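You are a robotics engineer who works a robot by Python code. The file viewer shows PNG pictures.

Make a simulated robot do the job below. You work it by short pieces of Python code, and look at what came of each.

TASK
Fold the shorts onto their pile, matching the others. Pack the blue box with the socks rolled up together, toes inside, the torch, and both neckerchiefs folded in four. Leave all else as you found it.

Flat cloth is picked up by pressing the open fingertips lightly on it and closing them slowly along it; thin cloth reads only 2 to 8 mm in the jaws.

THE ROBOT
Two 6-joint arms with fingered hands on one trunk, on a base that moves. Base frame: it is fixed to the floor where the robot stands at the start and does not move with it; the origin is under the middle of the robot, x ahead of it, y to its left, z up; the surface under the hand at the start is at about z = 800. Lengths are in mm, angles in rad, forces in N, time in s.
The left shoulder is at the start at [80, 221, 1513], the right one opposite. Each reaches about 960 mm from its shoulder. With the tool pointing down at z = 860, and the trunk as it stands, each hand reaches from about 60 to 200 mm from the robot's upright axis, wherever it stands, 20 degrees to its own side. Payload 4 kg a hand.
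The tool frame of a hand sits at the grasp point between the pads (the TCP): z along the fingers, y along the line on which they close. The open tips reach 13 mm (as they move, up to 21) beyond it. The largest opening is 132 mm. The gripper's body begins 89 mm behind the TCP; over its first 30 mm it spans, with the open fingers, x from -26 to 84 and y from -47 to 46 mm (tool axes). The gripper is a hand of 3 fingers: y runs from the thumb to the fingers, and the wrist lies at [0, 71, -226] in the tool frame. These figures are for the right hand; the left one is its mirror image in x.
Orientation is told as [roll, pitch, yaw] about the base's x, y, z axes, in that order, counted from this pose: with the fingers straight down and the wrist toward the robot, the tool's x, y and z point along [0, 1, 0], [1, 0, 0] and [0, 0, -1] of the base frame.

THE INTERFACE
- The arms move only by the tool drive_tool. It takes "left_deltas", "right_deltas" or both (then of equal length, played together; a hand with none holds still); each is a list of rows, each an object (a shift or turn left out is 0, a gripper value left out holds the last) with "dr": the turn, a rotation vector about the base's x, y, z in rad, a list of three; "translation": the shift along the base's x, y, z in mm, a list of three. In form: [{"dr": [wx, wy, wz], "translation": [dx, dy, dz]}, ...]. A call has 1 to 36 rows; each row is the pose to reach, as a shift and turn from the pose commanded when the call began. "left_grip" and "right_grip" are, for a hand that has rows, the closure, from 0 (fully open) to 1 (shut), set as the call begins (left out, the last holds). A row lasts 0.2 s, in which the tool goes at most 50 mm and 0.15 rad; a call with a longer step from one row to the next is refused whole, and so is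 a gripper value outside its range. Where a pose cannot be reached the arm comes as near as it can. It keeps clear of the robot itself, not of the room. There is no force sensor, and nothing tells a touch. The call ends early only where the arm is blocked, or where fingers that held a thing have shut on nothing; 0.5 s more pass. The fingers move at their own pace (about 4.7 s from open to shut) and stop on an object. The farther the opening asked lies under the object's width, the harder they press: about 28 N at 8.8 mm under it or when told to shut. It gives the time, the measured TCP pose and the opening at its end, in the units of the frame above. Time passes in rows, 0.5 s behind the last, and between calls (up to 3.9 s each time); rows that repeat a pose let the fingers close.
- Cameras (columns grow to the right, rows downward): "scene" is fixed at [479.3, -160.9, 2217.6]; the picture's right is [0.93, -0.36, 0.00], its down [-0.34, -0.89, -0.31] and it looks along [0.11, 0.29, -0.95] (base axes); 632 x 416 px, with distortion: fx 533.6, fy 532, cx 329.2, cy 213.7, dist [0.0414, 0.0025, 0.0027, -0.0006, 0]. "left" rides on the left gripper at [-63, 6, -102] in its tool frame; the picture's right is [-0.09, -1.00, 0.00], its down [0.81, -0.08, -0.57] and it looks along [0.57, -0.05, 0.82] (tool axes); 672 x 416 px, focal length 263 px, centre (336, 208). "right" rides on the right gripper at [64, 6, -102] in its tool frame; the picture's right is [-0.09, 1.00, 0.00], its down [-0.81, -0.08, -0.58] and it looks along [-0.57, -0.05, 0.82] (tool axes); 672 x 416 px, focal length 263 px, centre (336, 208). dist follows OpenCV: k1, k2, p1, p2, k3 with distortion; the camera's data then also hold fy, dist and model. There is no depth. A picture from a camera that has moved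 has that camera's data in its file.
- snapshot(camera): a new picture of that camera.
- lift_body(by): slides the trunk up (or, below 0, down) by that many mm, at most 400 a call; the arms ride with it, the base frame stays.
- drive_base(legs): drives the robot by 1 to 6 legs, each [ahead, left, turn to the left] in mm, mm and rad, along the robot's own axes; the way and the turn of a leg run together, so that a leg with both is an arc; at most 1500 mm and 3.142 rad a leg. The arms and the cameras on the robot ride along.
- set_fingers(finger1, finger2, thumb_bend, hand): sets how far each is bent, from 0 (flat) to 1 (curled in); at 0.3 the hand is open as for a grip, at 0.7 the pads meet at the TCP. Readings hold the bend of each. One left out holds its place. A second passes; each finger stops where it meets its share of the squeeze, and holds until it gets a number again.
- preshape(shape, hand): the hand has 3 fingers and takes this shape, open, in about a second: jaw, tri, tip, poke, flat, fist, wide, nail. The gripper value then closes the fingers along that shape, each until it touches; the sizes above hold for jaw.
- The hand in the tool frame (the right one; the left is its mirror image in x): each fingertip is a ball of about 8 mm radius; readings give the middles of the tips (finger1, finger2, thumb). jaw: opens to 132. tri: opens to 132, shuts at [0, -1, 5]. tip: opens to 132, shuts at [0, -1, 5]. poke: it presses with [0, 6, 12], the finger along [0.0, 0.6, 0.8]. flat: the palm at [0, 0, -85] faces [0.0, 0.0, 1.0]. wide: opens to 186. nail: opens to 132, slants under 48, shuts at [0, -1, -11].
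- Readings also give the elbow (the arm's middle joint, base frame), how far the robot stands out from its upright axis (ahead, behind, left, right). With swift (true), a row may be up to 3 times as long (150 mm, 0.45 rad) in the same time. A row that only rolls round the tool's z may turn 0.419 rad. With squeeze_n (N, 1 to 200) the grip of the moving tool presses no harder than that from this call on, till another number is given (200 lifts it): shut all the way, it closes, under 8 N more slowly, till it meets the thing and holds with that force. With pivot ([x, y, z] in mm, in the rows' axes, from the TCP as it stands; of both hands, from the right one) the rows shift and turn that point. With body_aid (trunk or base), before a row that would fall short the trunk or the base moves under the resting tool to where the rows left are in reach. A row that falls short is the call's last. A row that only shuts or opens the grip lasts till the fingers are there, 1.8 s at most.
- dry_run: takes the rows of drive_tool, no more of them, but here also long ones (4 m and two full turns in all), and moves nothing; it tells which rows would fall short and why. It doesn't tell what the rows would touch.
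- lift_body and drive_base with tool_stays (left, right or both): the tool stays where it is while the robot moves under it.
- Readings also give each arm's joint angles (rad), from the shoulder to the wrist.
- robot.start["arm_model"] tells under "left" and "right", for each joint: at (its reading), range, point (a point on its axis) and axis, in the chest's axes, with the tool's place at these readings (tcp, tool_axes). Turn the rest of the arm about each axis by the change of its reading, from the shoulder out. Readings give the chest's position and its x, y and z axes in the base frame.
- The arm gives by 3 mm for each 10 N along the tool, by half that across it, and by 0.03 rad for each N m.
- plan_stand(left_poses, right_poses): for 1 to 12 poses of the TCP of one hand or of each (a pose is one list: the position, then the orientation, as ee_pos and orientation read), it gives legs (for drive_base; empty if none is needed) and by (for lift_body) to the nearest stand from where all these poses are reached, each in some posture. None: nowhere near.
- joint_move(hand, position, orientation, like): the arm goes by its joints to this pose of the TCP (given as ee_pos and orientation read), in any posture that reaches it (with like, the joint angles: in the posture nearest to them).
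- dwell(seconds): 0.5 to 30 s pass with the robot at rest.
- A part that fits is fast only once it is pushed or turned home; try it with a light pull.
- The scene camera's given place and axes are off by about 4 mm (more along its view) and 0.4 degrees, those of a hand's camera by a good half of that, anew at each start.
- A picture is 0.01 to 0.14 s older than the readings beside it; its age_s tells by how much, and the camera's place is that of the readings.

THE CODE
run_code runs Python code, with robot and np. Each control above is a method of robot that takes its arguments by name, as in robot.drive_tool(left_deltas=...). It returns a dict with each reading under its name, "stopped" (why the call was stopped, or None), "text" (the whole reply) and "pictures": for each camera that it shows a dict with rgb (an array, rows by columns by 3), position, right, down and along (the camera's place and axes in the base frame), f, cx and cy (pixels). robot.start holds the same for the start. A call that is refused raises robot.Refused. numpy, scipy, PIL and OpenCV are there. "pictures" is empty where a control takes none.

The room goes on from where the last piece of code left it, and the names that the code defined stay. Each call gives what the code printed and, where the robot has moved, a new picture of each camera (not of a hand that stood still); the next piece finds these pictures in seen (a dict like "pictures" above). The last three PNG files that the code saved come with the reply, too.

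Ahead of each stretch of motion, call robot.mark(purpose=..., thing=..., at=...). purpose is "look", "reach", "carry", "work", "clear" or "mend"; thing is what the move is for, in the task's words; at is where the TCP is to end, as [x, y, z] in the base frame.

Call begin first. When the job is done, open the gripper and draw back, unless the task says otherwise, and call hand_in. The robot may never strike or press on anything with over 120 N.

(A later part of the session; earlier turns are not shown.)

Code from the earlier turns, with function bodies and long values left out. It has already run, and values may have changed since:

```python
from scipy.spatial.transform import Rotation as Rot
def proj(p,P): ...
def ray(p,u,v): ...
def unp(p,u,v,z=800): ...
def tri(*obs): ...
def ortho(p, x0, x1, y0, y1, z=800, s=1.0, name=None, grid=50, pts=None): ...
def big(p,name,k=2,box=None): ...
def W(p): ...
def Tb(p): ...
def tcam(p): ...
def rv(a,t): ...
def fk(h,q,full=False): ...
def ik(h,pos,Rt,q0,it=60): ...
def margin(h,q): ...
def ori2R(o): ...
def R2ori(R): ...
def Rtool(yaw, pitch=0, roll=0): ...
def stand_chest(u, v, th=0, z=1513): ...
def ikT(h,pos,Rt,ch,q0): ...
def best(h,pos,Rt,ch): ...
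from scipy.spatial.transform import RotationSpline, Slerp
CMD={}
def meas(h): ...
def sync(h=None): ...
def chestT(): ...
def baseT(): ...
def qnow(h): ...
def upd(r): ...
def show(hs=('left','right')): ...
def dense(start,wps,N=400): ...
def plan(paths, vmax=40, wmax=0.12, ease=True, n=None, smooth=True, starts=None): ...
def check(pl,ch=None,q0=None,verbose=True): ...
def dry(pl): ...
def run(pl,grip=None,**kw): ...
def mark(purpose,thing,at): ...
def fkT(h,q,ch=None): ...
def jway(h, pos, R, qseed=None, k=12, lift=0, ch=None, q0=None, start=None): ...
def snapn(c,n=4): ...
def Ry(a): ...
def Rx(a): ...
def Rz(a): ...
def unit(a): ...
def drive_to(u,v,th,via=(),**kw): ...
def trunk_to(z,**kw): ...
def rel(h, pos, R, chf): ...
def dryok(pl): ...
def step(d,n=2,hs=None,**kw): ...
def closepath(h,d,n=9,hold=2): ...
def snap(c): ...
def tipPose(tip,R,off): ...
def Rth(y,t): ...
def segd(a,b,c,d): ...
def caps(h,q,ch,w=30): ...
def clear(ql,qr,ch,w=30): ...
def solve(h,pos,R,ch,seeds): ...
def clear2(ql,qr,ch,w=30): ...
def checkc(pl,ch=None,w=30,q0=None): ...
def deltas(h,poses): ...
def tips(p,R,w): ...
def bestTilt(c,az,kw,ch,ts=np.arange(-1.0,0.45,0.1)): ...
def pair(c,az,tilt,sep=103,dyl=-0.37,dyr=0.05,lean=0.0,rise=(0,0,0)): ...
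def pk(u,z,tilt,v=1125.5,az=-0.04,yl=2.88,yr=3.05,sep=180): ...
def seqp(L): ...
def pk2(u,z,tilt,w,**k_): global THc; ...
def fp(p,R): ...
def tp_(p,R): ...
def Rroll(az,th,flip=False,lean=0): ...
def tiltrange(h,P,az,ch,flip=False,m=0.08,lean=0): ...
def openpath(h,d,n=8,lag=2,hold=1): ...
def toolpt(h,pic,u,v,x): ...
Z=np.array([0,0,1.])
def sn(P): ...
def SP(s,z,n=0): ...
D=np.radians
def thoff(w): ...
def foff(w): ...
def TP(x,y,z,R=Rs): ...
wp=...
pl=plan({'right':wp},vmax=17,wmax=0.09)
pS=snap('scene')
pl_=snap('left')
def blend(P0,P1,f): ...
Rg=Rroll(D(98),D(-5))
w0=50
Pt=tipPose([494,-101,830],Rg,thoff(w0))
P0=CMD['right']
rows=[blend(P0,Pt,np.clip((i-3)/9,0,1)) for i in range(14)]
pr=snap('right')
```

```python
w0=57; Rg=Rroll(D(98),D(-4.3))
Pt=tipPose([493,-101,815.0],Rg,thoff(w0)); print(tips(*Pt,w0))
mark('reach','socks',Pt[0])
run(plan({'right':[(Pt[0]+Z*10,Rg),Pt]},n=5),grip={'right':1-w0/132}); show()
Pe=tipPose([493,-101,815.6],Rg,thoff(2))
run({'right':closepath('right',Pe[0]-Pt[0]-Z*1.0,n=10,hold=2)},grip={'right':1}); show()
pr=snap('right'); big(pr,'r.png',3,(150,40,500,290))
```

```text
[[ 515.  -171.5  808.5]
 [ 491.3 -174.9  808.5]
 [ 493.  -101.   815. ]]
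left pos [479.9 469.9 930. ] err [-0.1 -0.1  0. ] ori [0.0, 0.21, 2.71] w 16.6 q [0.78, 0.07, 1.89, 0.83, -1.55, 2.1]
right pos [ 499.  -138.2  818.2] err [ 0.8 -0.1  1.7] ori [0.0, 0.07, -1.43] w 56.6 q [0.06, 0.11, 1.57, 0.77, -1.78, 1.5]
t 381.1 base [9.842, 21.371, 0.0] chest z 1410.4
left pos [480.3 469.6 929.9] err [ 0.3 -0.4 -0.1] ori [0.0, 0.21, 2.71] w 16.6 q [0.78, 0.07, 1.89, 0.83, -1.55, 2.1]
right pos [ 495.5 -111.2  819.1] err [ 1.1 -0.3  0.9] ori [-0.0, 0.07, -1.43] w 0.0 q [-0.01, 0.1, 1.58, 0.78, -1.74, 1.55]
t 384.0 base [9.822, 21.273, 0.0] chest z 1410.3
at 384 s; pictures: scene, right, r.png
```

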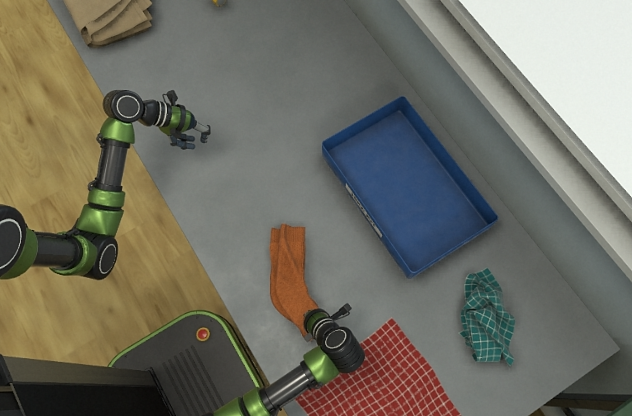

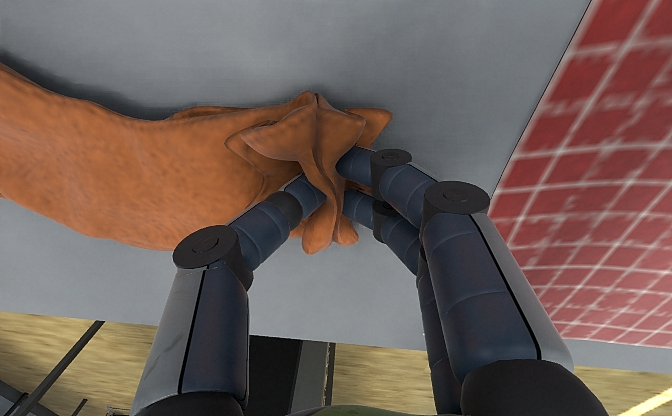

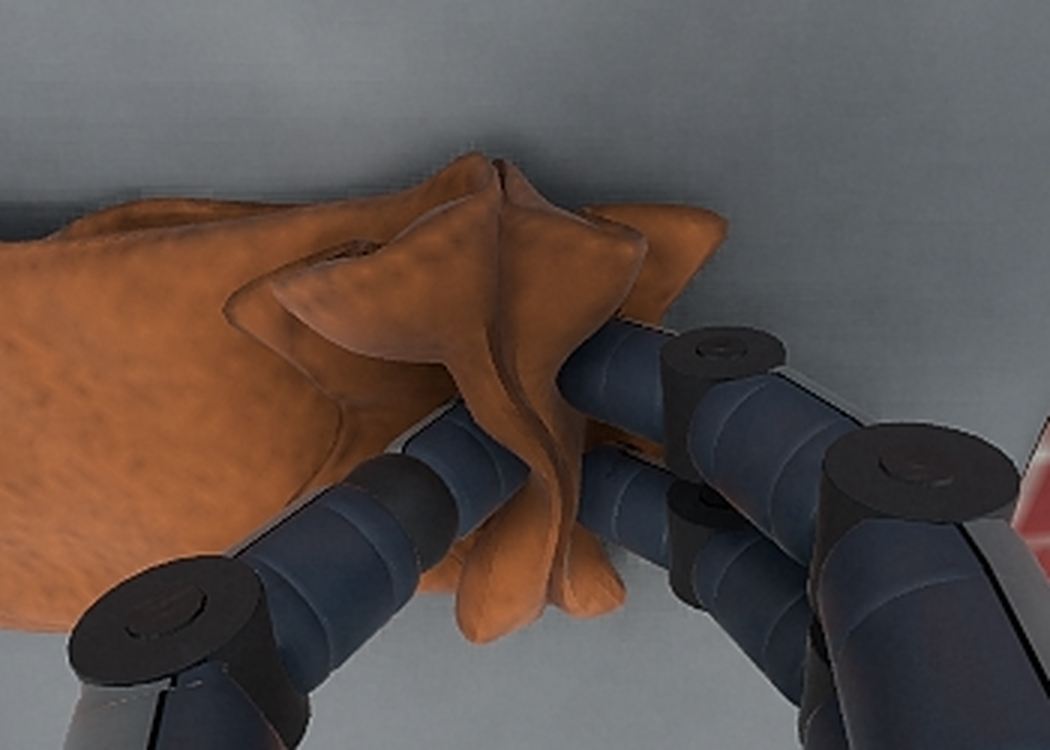

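```python
def flipway(th0,az0,az1,adv,lift,zend,t0,t1,w=0,side=0):
    d=np.r_[unit((az0+az1)/2)[:2],0]; nn=np.array([d[1],-d[0],0]); out=[]
    for f,zz,ft in((0.16,th0[2]+lift*0.55,0.2),(0.5,th0[2]+lift,0.65),(0.85,zend+(th0[2]+lift-zend)*0.5,0.95),(1,zend,1)):
        p=th0+d*adv*f+nn*side*f; p[2]=zz
        out.append(tipPose(p,Rroll(az0+(az1-az0)*ft,t0+(t1-t0)*ft),thoff(w)))
    return out
th0=tips(*CMD['right'],0)[2]
wp=flipway(th0,D(98),D(96),44,27,824,D(-4),D(35))
pl=plan({'right':wp},vmax=8,wmax=0.09); check(pl); assert dryok(pl)
mark('work','socks',wp[-1][0])
run(pl); show()
pS=snap('scene'); pr=snap('right'); ortho(pS,380,640,-200,220,z=815,s=2.5,name='o.png'); big(pr,'r.png',3,(150,40,500,290))
```

```text
right rows 12 min margin 0.27 at 0 max dq 0.09 err 0.0001 q end [-0.49, 0.17, 1.53, 0.08, -1.68, 1.96] low elbow [ 159.2 -193.  1041.3]
left pos [480.2 470.2 929.7] err [ 0.2  0.2 -0.3] ori [0.0, 0.21, 2.71] w 16.6 q [0.78, 0.07, 1.9, 0.83, -1.55, 2.1]
right pos [488.6 -62.6 832.3] err [ 0.3  0.3 -0.2] ori [0.0, -0.61, -1.46] w 0.0 q [-0.49, 0.16, 1.56, 0.08, -1.68, 1.96]
t 387.4 base [9.842, 21.371, 0.0] chest z 1410.3
at 387 s; pictures: scene, right, o.png, r.png
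```

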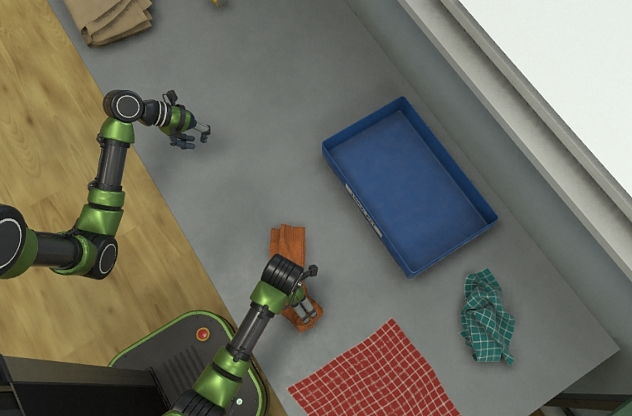

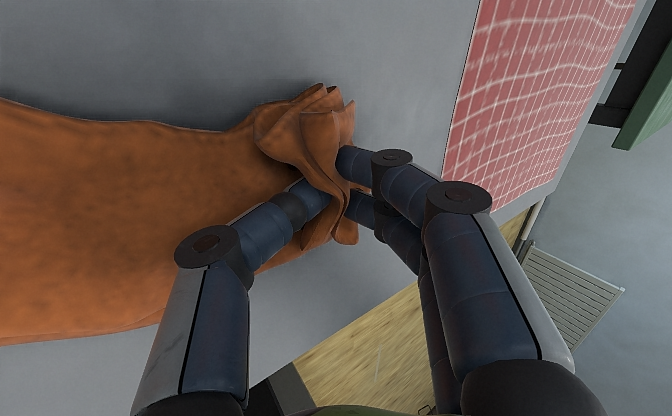

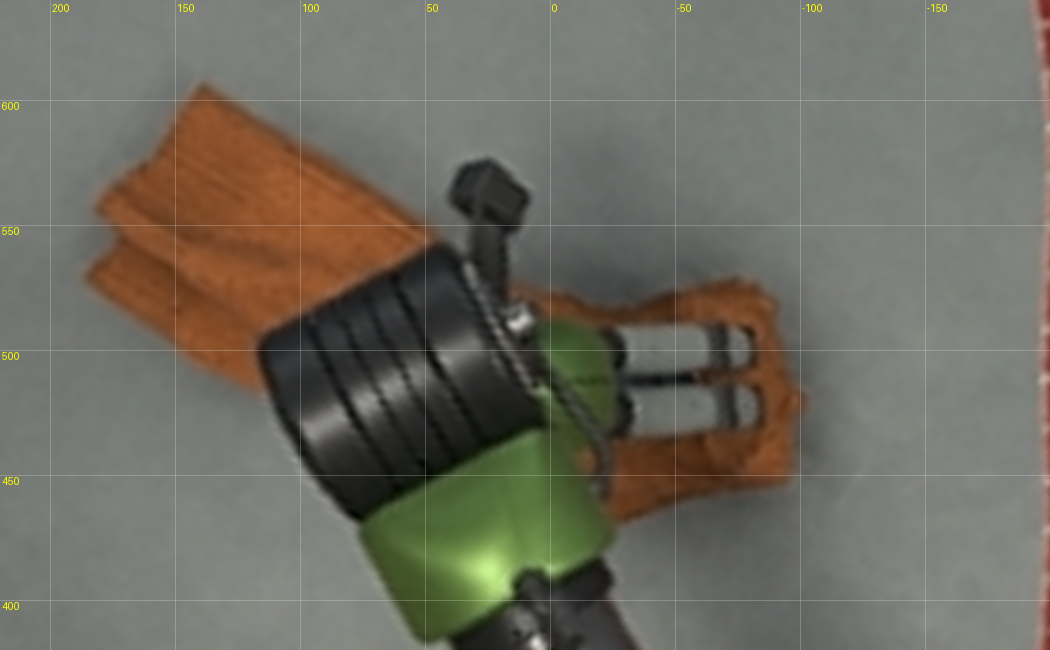

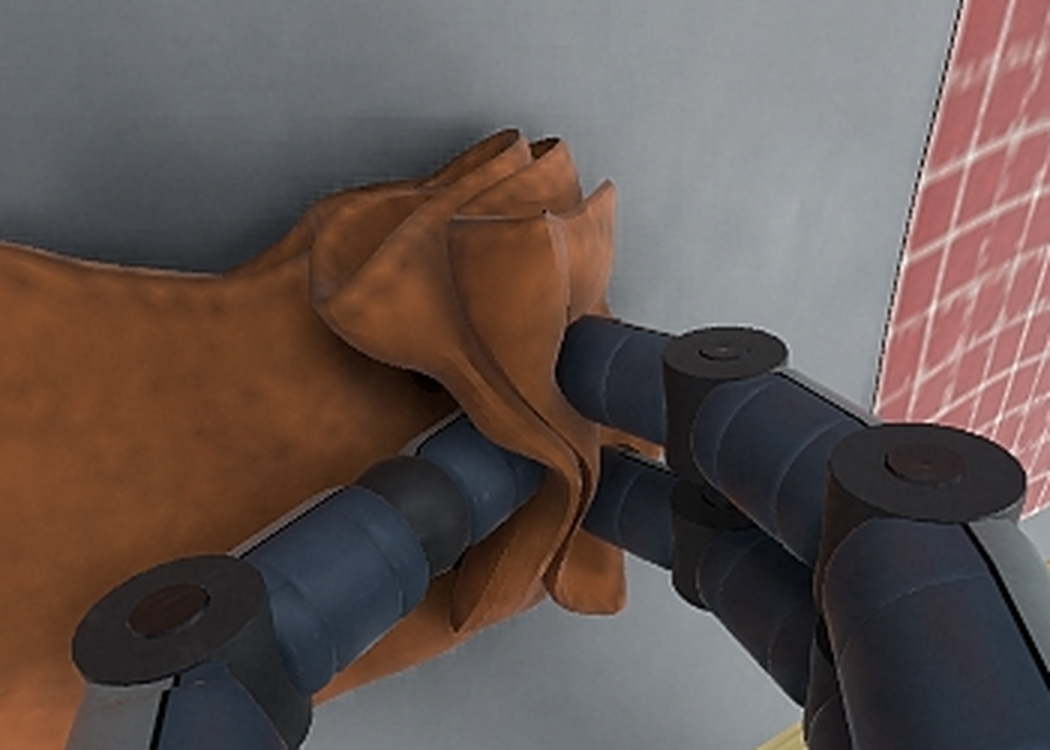

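```python
def release_rows(az,t0,t1,w0,w1,zf1,fwd=0,lag=4,h='right'):
    p,R=CMD[h]; f0=p+R@foff(w0); d=np.r_[unit(az)[:2],0]
    n=int(np.ceil((w1-w0)/5.6)); rows=[]
    for i in range(lag+n+1):
        f=np.clip((i+1-lag)/n,0,1); w=w0+(w1-w0)*f
        ft=f0+d*fwd*f; ft[2]=f0[2]+(zf1-f0[2])*f
        zt=zt0+(zt1-zt0)*f if False else None
        # tilt that keeps the thumb at its height
        th_z=(p+R@thoff(w0))[2]
        tl=np.arcsin(np.clip((ft[2]-th_z+1)/(w+16.2),-1,1))
        rows.append(tipPose(ft,Rroll(az,min(tl,t0)),foff(w)))
    return rows
rows=release_rows(D(96),D(35),0,0,52,829,fwd=10)
print([ (round(np.degrees(np.arcsin(R[2,1]))),p.round(0).tolist()) for p,R in rows])
pl={'right':rows}; check(pl); print(dryok(pl))
```

```text
[(35, [488.0, -63.0, 833.0]), (35, [488.0, -63.0, 833.0]), (35, [488.0, -63.0, 833.0]), (35, [488.0, -63.0, 833.0]), (25, [488.0, -60.0, 833.0]), (19, [488.0, -56.0, 833.0]), (15, [487.0, -53.0, 832.0]), (13, [487.0, -50.0, 832.0]), (11, [486.0, -46.0, 832.0]), (9, [486.0, -43.0, 832.0]), (8, [486.0, -39.0, 832.0]), (7, [485.0, -36.0, 832.0]), (6, [485.0, -32.0, 832.0]), (5, [485.0, -28.0, 831.0]), (5, [485.0, -28.0, 831.0])]
right rows 15 min margin 0.33 at 0 max dq 0.17 err 0.0002 q end [-0.29, 0.11, 1.63, 0.6, -1.6, 1.82] low elbow [ 160.5 -176.8 1042.2]
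True
at 387 s; pictures: scene
```

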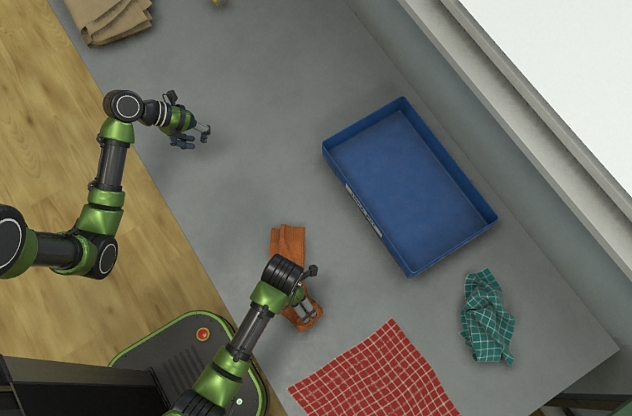

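```python
def release_rows(az,t0,w0,w1,zf1,fwd=0,lag=4,h='right',dzt=0):
    p,R=CMD[h]; f0=p+R@foff(w0); d=np.r_[unit(az)[:2],0]; th_z=(p+R@thoff(w0))[2]
    n=int(np.ceil((w1-w0)/5.6)); rows=[]; tp=t0
    for i in range(lag+n+1):
        f=np.clip((i+1-lag)/n,0,1); w=w0+(w1-w0)*f
        ft=f0+d*fwd*f; ft[2]=f0[2]+(zf1-f0[2])*f
        tl=np.arcsin(np.clip((ft[2]-th_z-dzt*f+1)/(w+16.2),-1,1))
        tp=min(tp,max(tl,tp-D(5.5)))
        rows.append(tipPose(ft,Rroll(az,tp),foff(w)))
    return rows
rows=release_rows(D(96),D(35),0,52,829,fwd=10)
mark('work','socks',rows[-1][0])
run({'right':rows},grip={'right':1-52/132}); show()
pS=snap('scene'); pr=snap('right'); ortho(pS,380,640,-200,220,z=815,s=2.5,name='o.png'); big(pr,'r.png',2.4,(150,20,600,290))
```

```text
left pos [480.3 470.1 929.7] err [ 0.3  0.1 -0.3] ori [0.0, 0.21, 2.71] w 16.6 q [0.78, 0.07, 1.9, 0.83, -1.55, 2.1]
right pos [485.3 -28.1 831.4] err [0.7 0.4 0.1] ori [-0.0, -0.08, -1.46] w 52.6 q [-0.29, 0.1, 1.65, 0.6, -1.61, 1.82]
t 391.3 base [9.842, 21.371, 0.0] chest z 1410.3
at 391 s; pictures: scene, right, o.png, r.png
```

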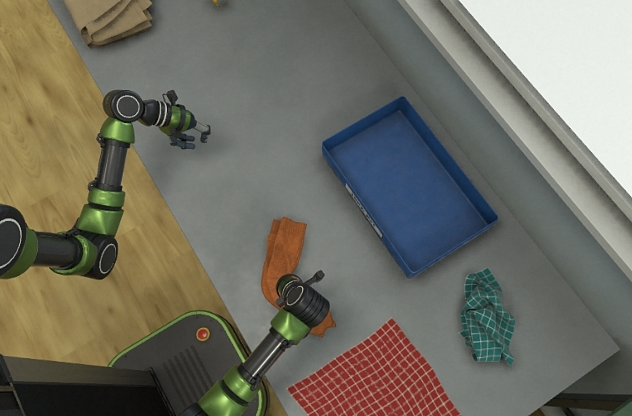

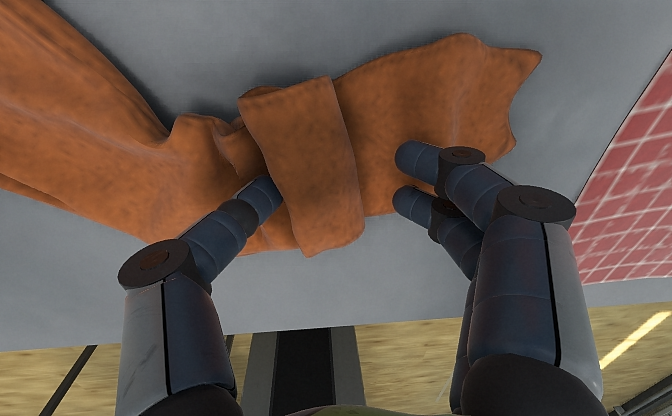

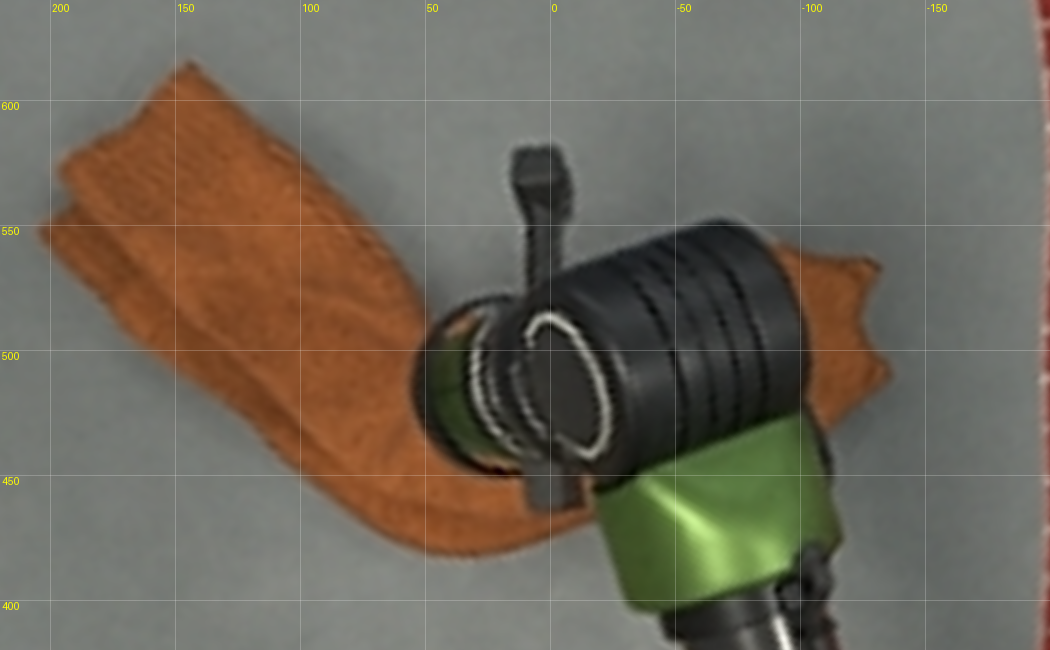

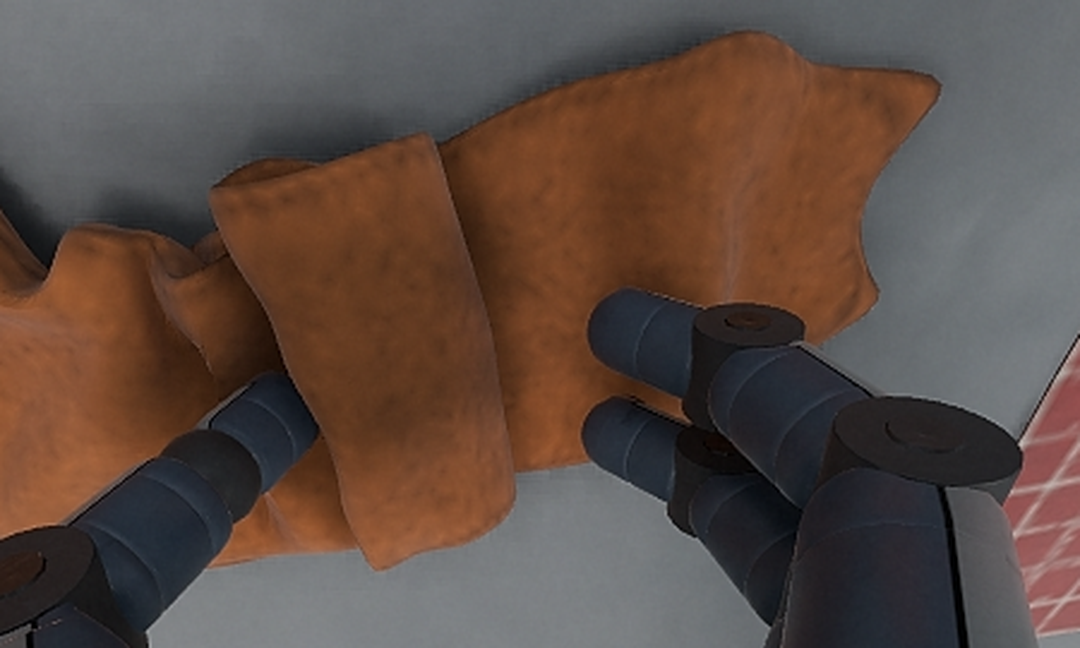

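```python
p0,R0_=CMD['right']; w0=26; Rg=Rroll(D(105),D(-2))
Pt=tipPose([506,-101,826],Rg,thoff(w0))
wp=[(p0+[-1,10,8],R0_),(p0+[-2,17,24],R0_),(p0+[4,-10,42],Rroll(D(99),D(0))),(Pt[0]+[-3,14,30],Rg),Pt]
pl=plan({'right':wp},vmax=13); check(pl); assert dryok(pl)
mark('reach','socks',Pt[0])
run({'right':pl['right'][:6]}); run({'right':pl['right'][6:]},grip={'right':1-w0/132}); show()
pS=snap('scene'); pr=snap('right'); ortho(pS,380,640,-200,220,z=812,s=2.5,name='o.png'); ortho(pr,420,580,-175,40,z=805,s=4.5,name='o2.png',grid=25,pts=tips(*meas('right'),w0)); big(pr,'r.png',1.5)
```

```text
right rows 15 min margin 0.13 at 11 max dq 0.05 err 0.0002 q end [-0.01, 0.17, 1.52, 0.73, -1.84, 1.46] low elbow [ 161.4 -175.6 1042.4]
left pos [480.2 469.9 929.8] err [ 0.2 -0.1 -0.2] ori [0.0, 0.21, 2.71] w 16.6 q [0.78, 0.07, 1.9, 0.83, -1.55, 2.1]
right pos [ 512.1 -122.   828.8] err [ 0.4  0.1 -0.7] ori [0.0, 0.04, -1.31] w 26.9 q [-0.0, 0.16, 1.53, 0.74, -1.84, 1.46]
t 395.3 base [9.842, 21.371, 0.0] chest z 1410.3
at 395 s; pictures: scene, right, o.png, o2.png, r.png
```

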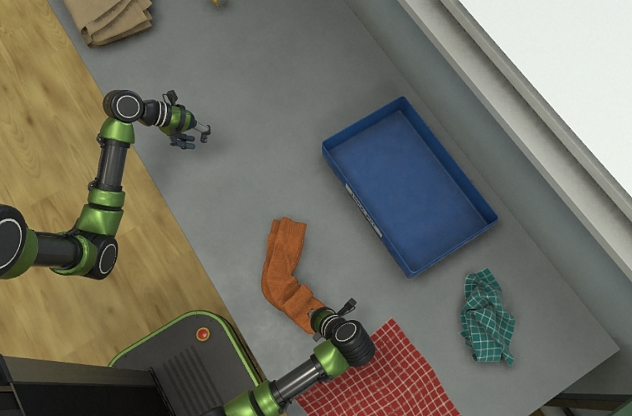

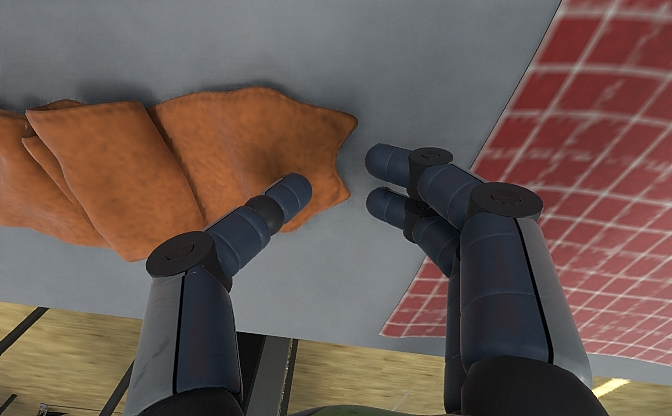

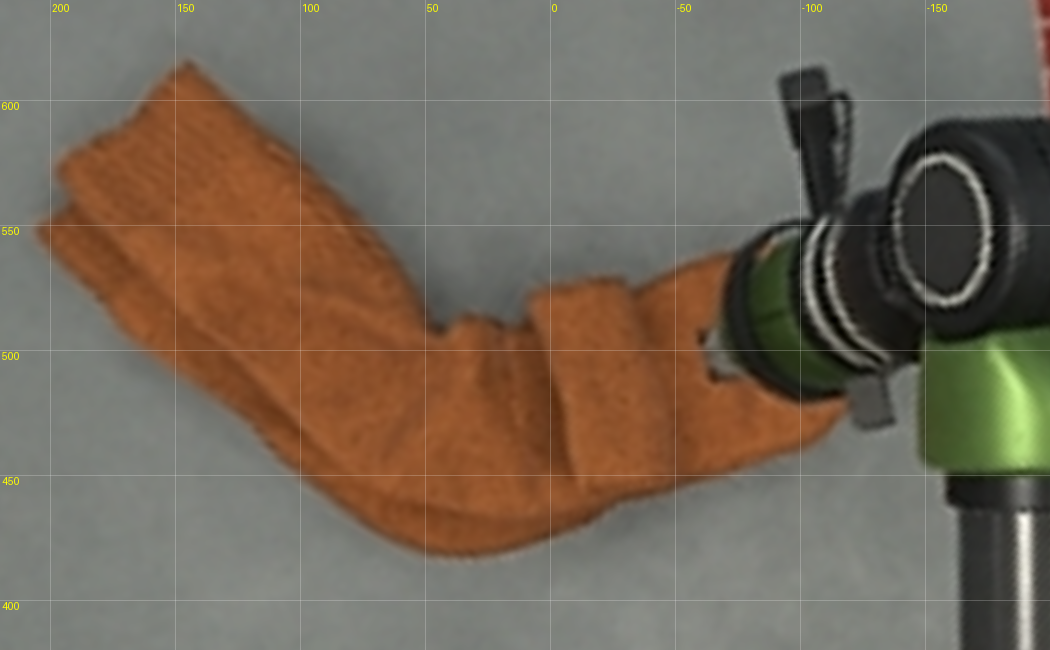

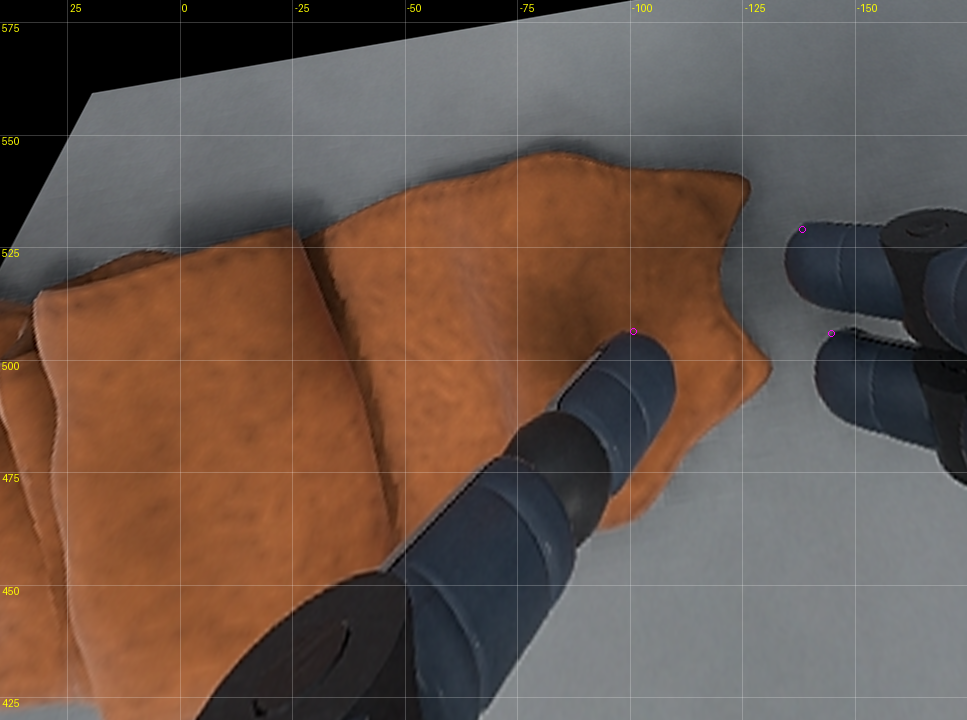

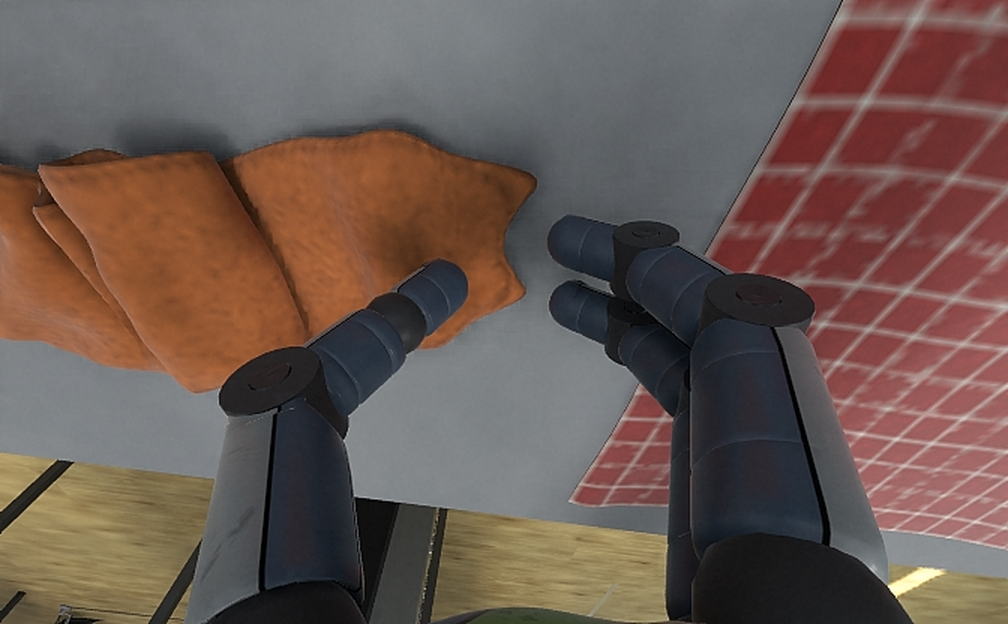

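```python
Rg=Rroll(D(104),D(-1.5)); Pt=tipPose([510,-95,809.6],Rg,thoff(w0)); print(tips(*Pt,w0))
run(plan({'right':[(Pt[0]+Z*8,Rg),Pt]},n=4)); show()
Pe=tipPose([510,-95,809.8],Rg,thoff(1))
run({'right':closepath('right',Pe[0]-Pt[0],n=5,hold=2)},grip={'right':1}); show()
pr=snap('right'); big(pr,'r.png',3,(150,40,500,290))
```

```text
[[ 531.8 -133.   807.5]
 [ 508.6 -138.8  807.5]
 [ 510.   -95.   809.6]]
left pos [480.2 469.9 930. ] err [ 0.2 -0.1  0. ] ori [0.0, 0.21, 2.71] w 16.6 q [0.78, 0.07, 1.9, 0.83, -1.55, 2.1]
right pos [ 516.1 -116.3  814.7] err [ 0.8 -0.2  1.4] ori [-0.0, 0.03, -1.33] w 27.0 q [-0.02, 0.17, 1.49, 0.72, -1.78, 1.46]
t 396.3 base [9.842, 21.371, 0.0] chest z 1410.4
left pos [480.3 469.7 929.8] err [ 0.3 -0.3 -0.2] ori [0.0, 0.21, 2.71] w 16.6 q [0.78, 0.07, 1.89, 0.83, -1.55, 2.1]
right pos [ 513.4 -104.   815.5] err [1.1 0.1 1.6] ori [0.0, 0.03, -1.33] w 0.0 q [-0.05, 0.16, 1.5, 0.73, -1.77, 1.48]
t 398.2 base [9.842, 21.371, 0.0] chest z 1410.3
at 398 s; pictures: scene, right, r.png
```

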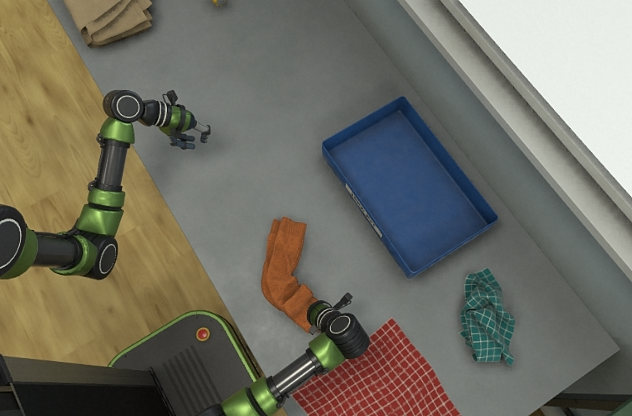

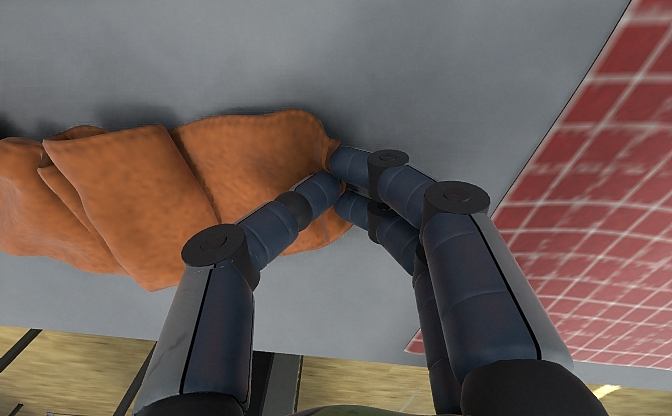

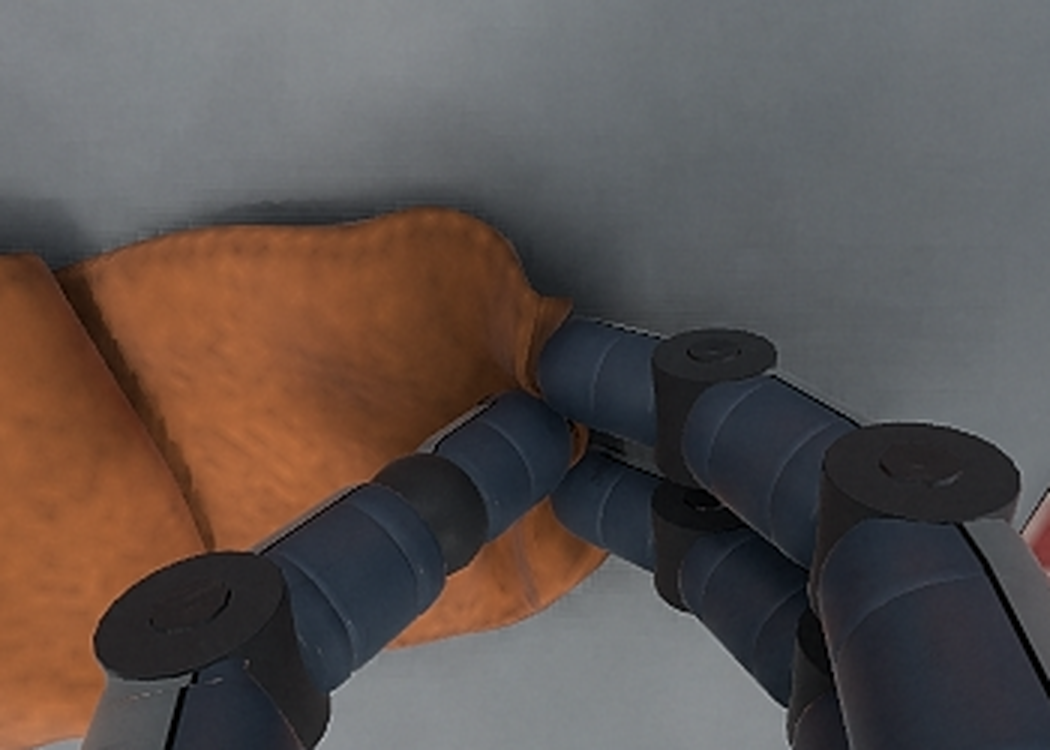

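```python
az=D(104); d=np.r_[unit(az)[:2],0]; C0=np.array([488,-40,0.])
def WP(s,z,t): return (C0+d*s+Z*z,Rroll(az,D(t)))
wp=[WP(-56,842,2),WP(-22,868,10),WP(18,862,18),WP(42,843,22),WP(47,838,22)]
pl=plan({'right':wp},vmax=10,wmax=0.09); check(pl); assert dryok(pl)
mark('work','socks',wp[-1][0])
run(pl); show()
pS=snap('scene'); pr=snap('right'); ortho(pS,380,640,-200,220,z=815,s=2.5,name='o.png'); big(pr,'r.png',2.4,(150,20,600,290))
```

```text
right rows 18 min margin 0.19 at 6 max dq 0.04 err 0.0001 q end [-0.53, 0.18, 1.58, 0.3, -1.66, 1.89] low elbow [ 172.8 -185.7 1044.4]
left pos [480.3 470.3 929.6] err [ 0.3  0.3 -0.4] ori [0.0, 0.21, 2.71] w 16.6 q [0.78, 0.07, 1.9, 0.83, -1.55, 2.1]
right pos [477.2   5.7 837.6] err [ 0.6  0.1 -0.4] ori [-0.0, -0.39, -1.33] w 0.0 q [-0.53, 0.17, 1.59, 0.3, -1.66, 1.9]
t 402.5 base [9.842, 21.371, 0.0] chest z 1410.3
at 402 s; pictures: scene, right, o.png, r.png
```

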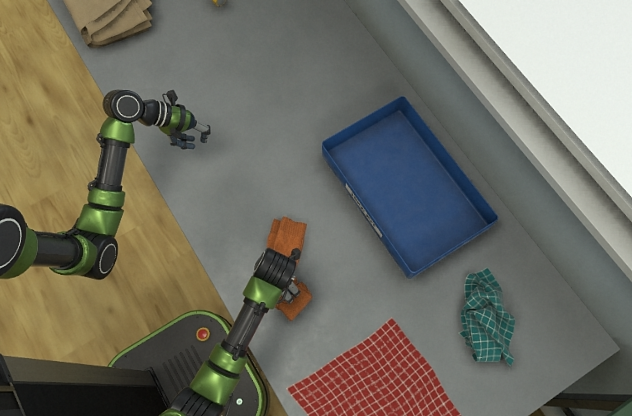

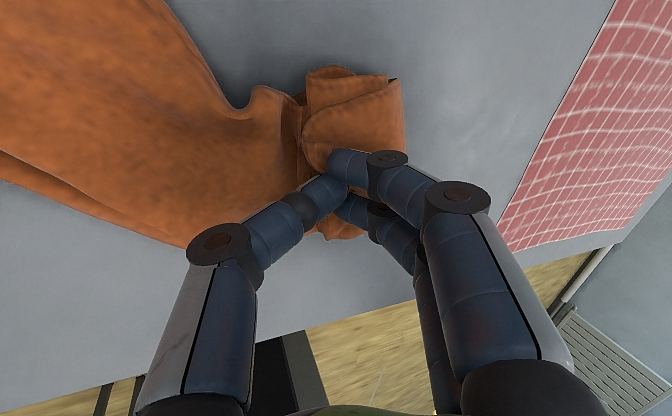

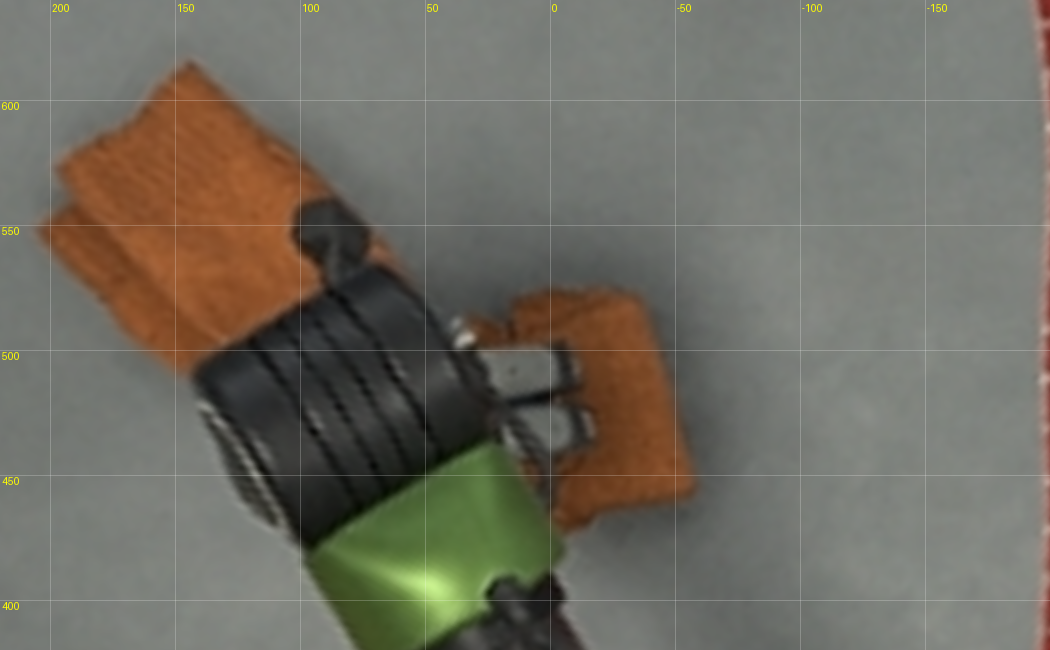

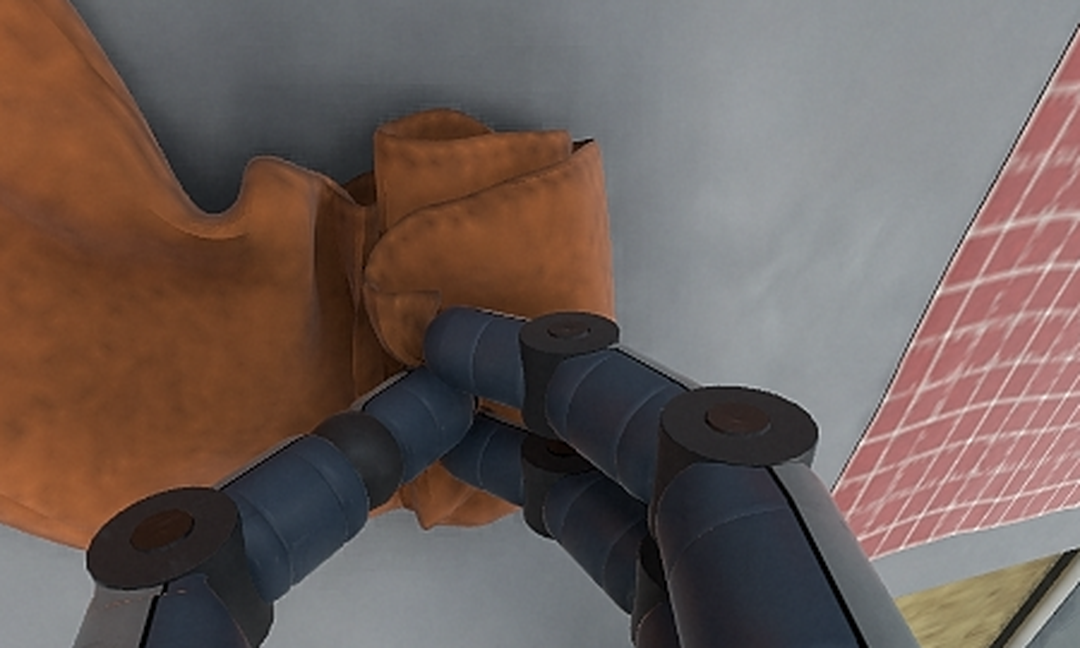

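```python
rows=release_rows(az,D(22),0,22,CMD['right'][0][2]-2,fwd=4,dzt=2)
mark('clear','socks',rows[-1][0]+Z*30)
run({'right':rows},grip={'right':1-22/132})
p0,R0_=CMD['right']
pl=plan({'right':[(p0+d*5+Z*14,R0_),(p0-d*22+Z*36,Rroll(az,D(-12)))]},vmax=10,wmax=0.1); check(pl)
run(pl,grip={'right':1-52/132}); show()
pS=snap('scene'); pr=snap('right'); ortho(pS,380,640,-200,220,z=815,s=2.5,name='o.png'); big(pr,'r.png',3,(150,20,500,290)); big(snap('left'),'l.png',6,(350,250,500,416))
```

```text
right rows 7 min margin 0.27 at 6 max dq 0.11 err 0.0001 q end [-0.2, 0.13, 1.66, 0.93, -1.74, 1.72] low elbow [ 170.6 -180.2 1044.2]
left pos [480.4 470.  929.7] err [ 0.4  0.  -0.3] ori [0.0, 0.21, 2.71] w 16.6 q [0.78, 0.07, 1.9, 0.83, -1.55, 2.1]
right pos [479.2  -1.7 874.4] err [ 0.7  0.4 -0.8] ori [-0.0, 0.21, -1.33] w 51.0 q [-0.2, 0.12, 1.67, 0.93, -1.74, 1.72]
t 407.2 base [9.842, 21.371, 0.0] chest z 1410.3
at 407 s; pictures: scene, right, o.png, r.png, l.png
```

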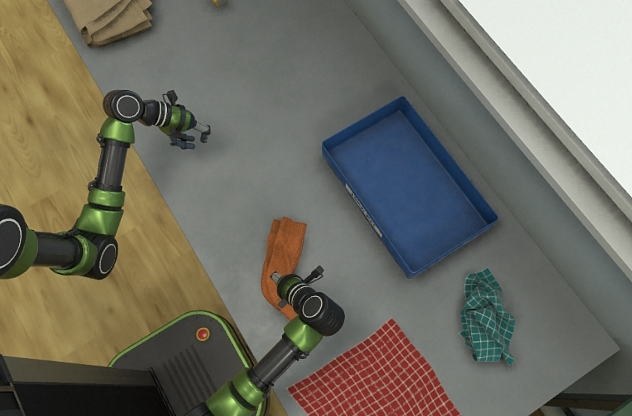

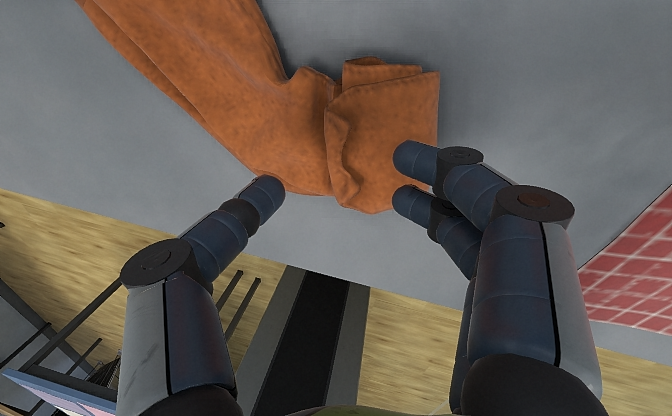

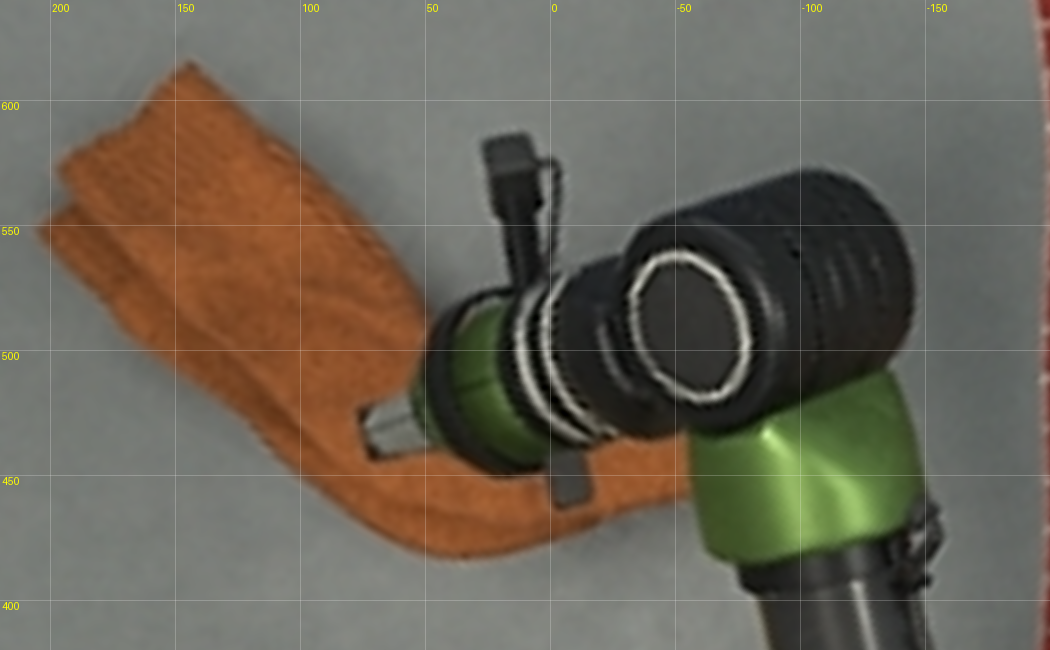

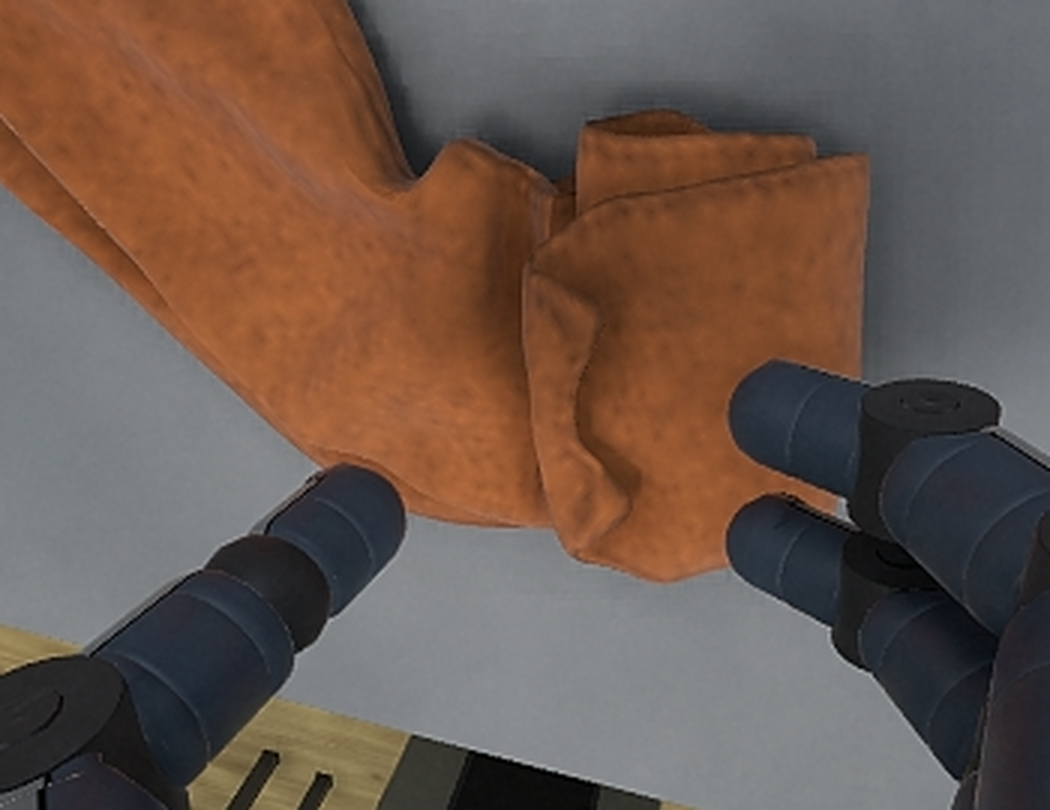

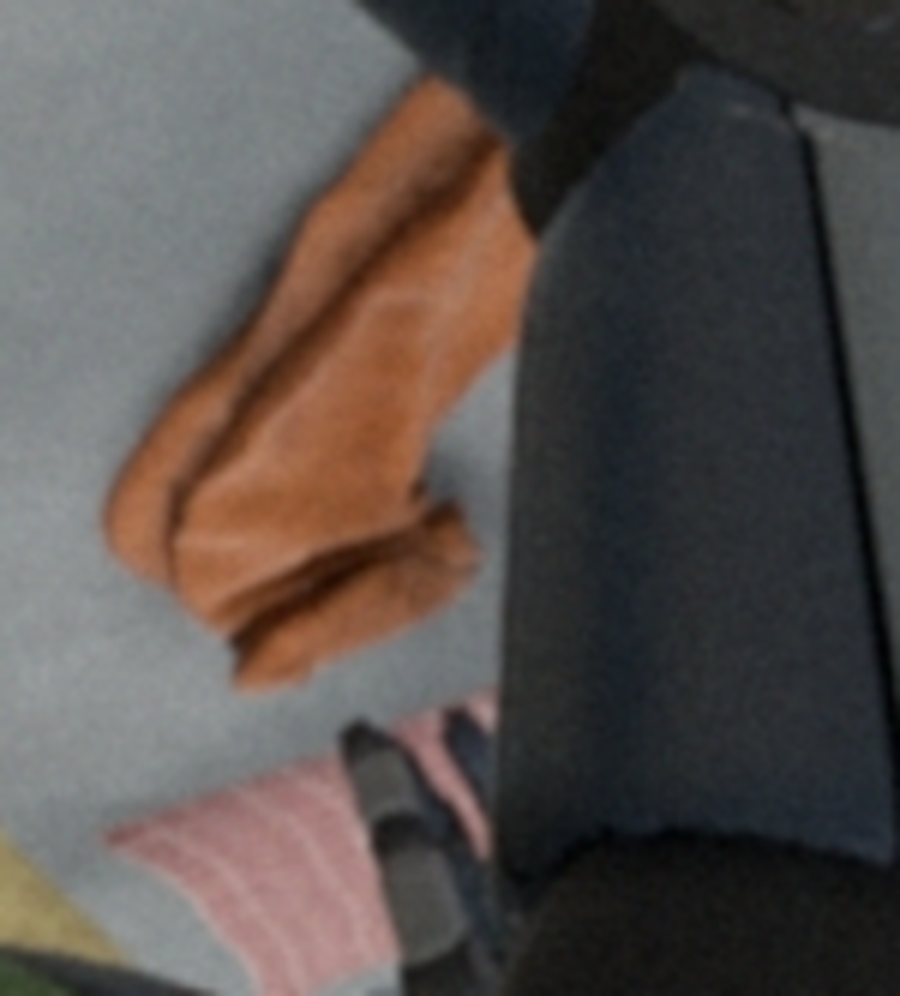

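```python
def grasp_pose(C,az,s_th,z_th,s_f,z_f,lat=0):
    d=np.r_[unit(az)[:2],0]; nn=np.array([d[1],-d[0],0]); C=np.r_[C[:2],0]+nn*lat
    dist=np.hypot(s_th-s_f,z_th-z_f); t=-np.arctan2(z_th-z_f,s_th-s_f)+1/dist; w=dist-16.2
    R=Rroll(az,t); return tipPose(C+d*s_th+Z*z_th,R,thoff(w)),w,t
print(unp(pr,439,72,812),unp(pr,437,130,812),unp(pr,325,110,822),unp(pr,332,190,822))
C1=np.array([483,-46.]); az=D(104); d=np.r_[unit(az)[:2],0]
Pg,w0,t0=grasp_pose(C1,az,31,825,-14,809); print(Pg[0],w0,np.degrees(t0),tips(*Pg,w0))
pl=plan({'right':[(Pg[0]+Z*26-d*4,Pg[1]),(Pg[0]+Z*10-d*2,Pg[1]),Pg]},vmax=11,wmax=0.1); check(pl); assert dryok(pl)
mark('reach','socks',Pg[0])
run(pl,grip={'right':1-w0/132}); show()
pr=snap('right'); big(pr,'r.png',3,(150,20,500,290))
```

```text
[526.4 -37.1 812. ] [497.3 -47.1 812. ] [498.   18.4 822. ] [445.5   6.9 822. ]
[481.4 -39.8 821.4] 31.55981574503821 -18.3734608271164 [[498.  -56.7 809. ]
 [474.7 -62.5 809. ]
 [475.5 -15.9 825. ]]
right rows 9 min margin 0.22 at 4 max dq 0.04 err 0.0001 q end [-0.06, 0.13, 1.46, 1.01, -1.74, 1.49] low elbow [ 170.5 -191.  1043.7]
left pos [480.2 469.9 929.8] err [ 0.2 -0.1 -0.2] ori [0.0, 0.21, 2.71] w 16.6 q [0.78, 0.07, 1.9, 0.83, -1.55, 2.1]
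right pos [482.4 -40.  820.8] err [ 0.9 -0.3 -0.6] ori [0.0, 0.32, -1.33] w 33.1 q [-0.06, 0.12, 1.48, 1.01, -1.74, 1.49]
t 409.3 base [9.842, 21.371, 0.0] chest z 1410.3
at 409 s; pictures: scene, right, r.png
```

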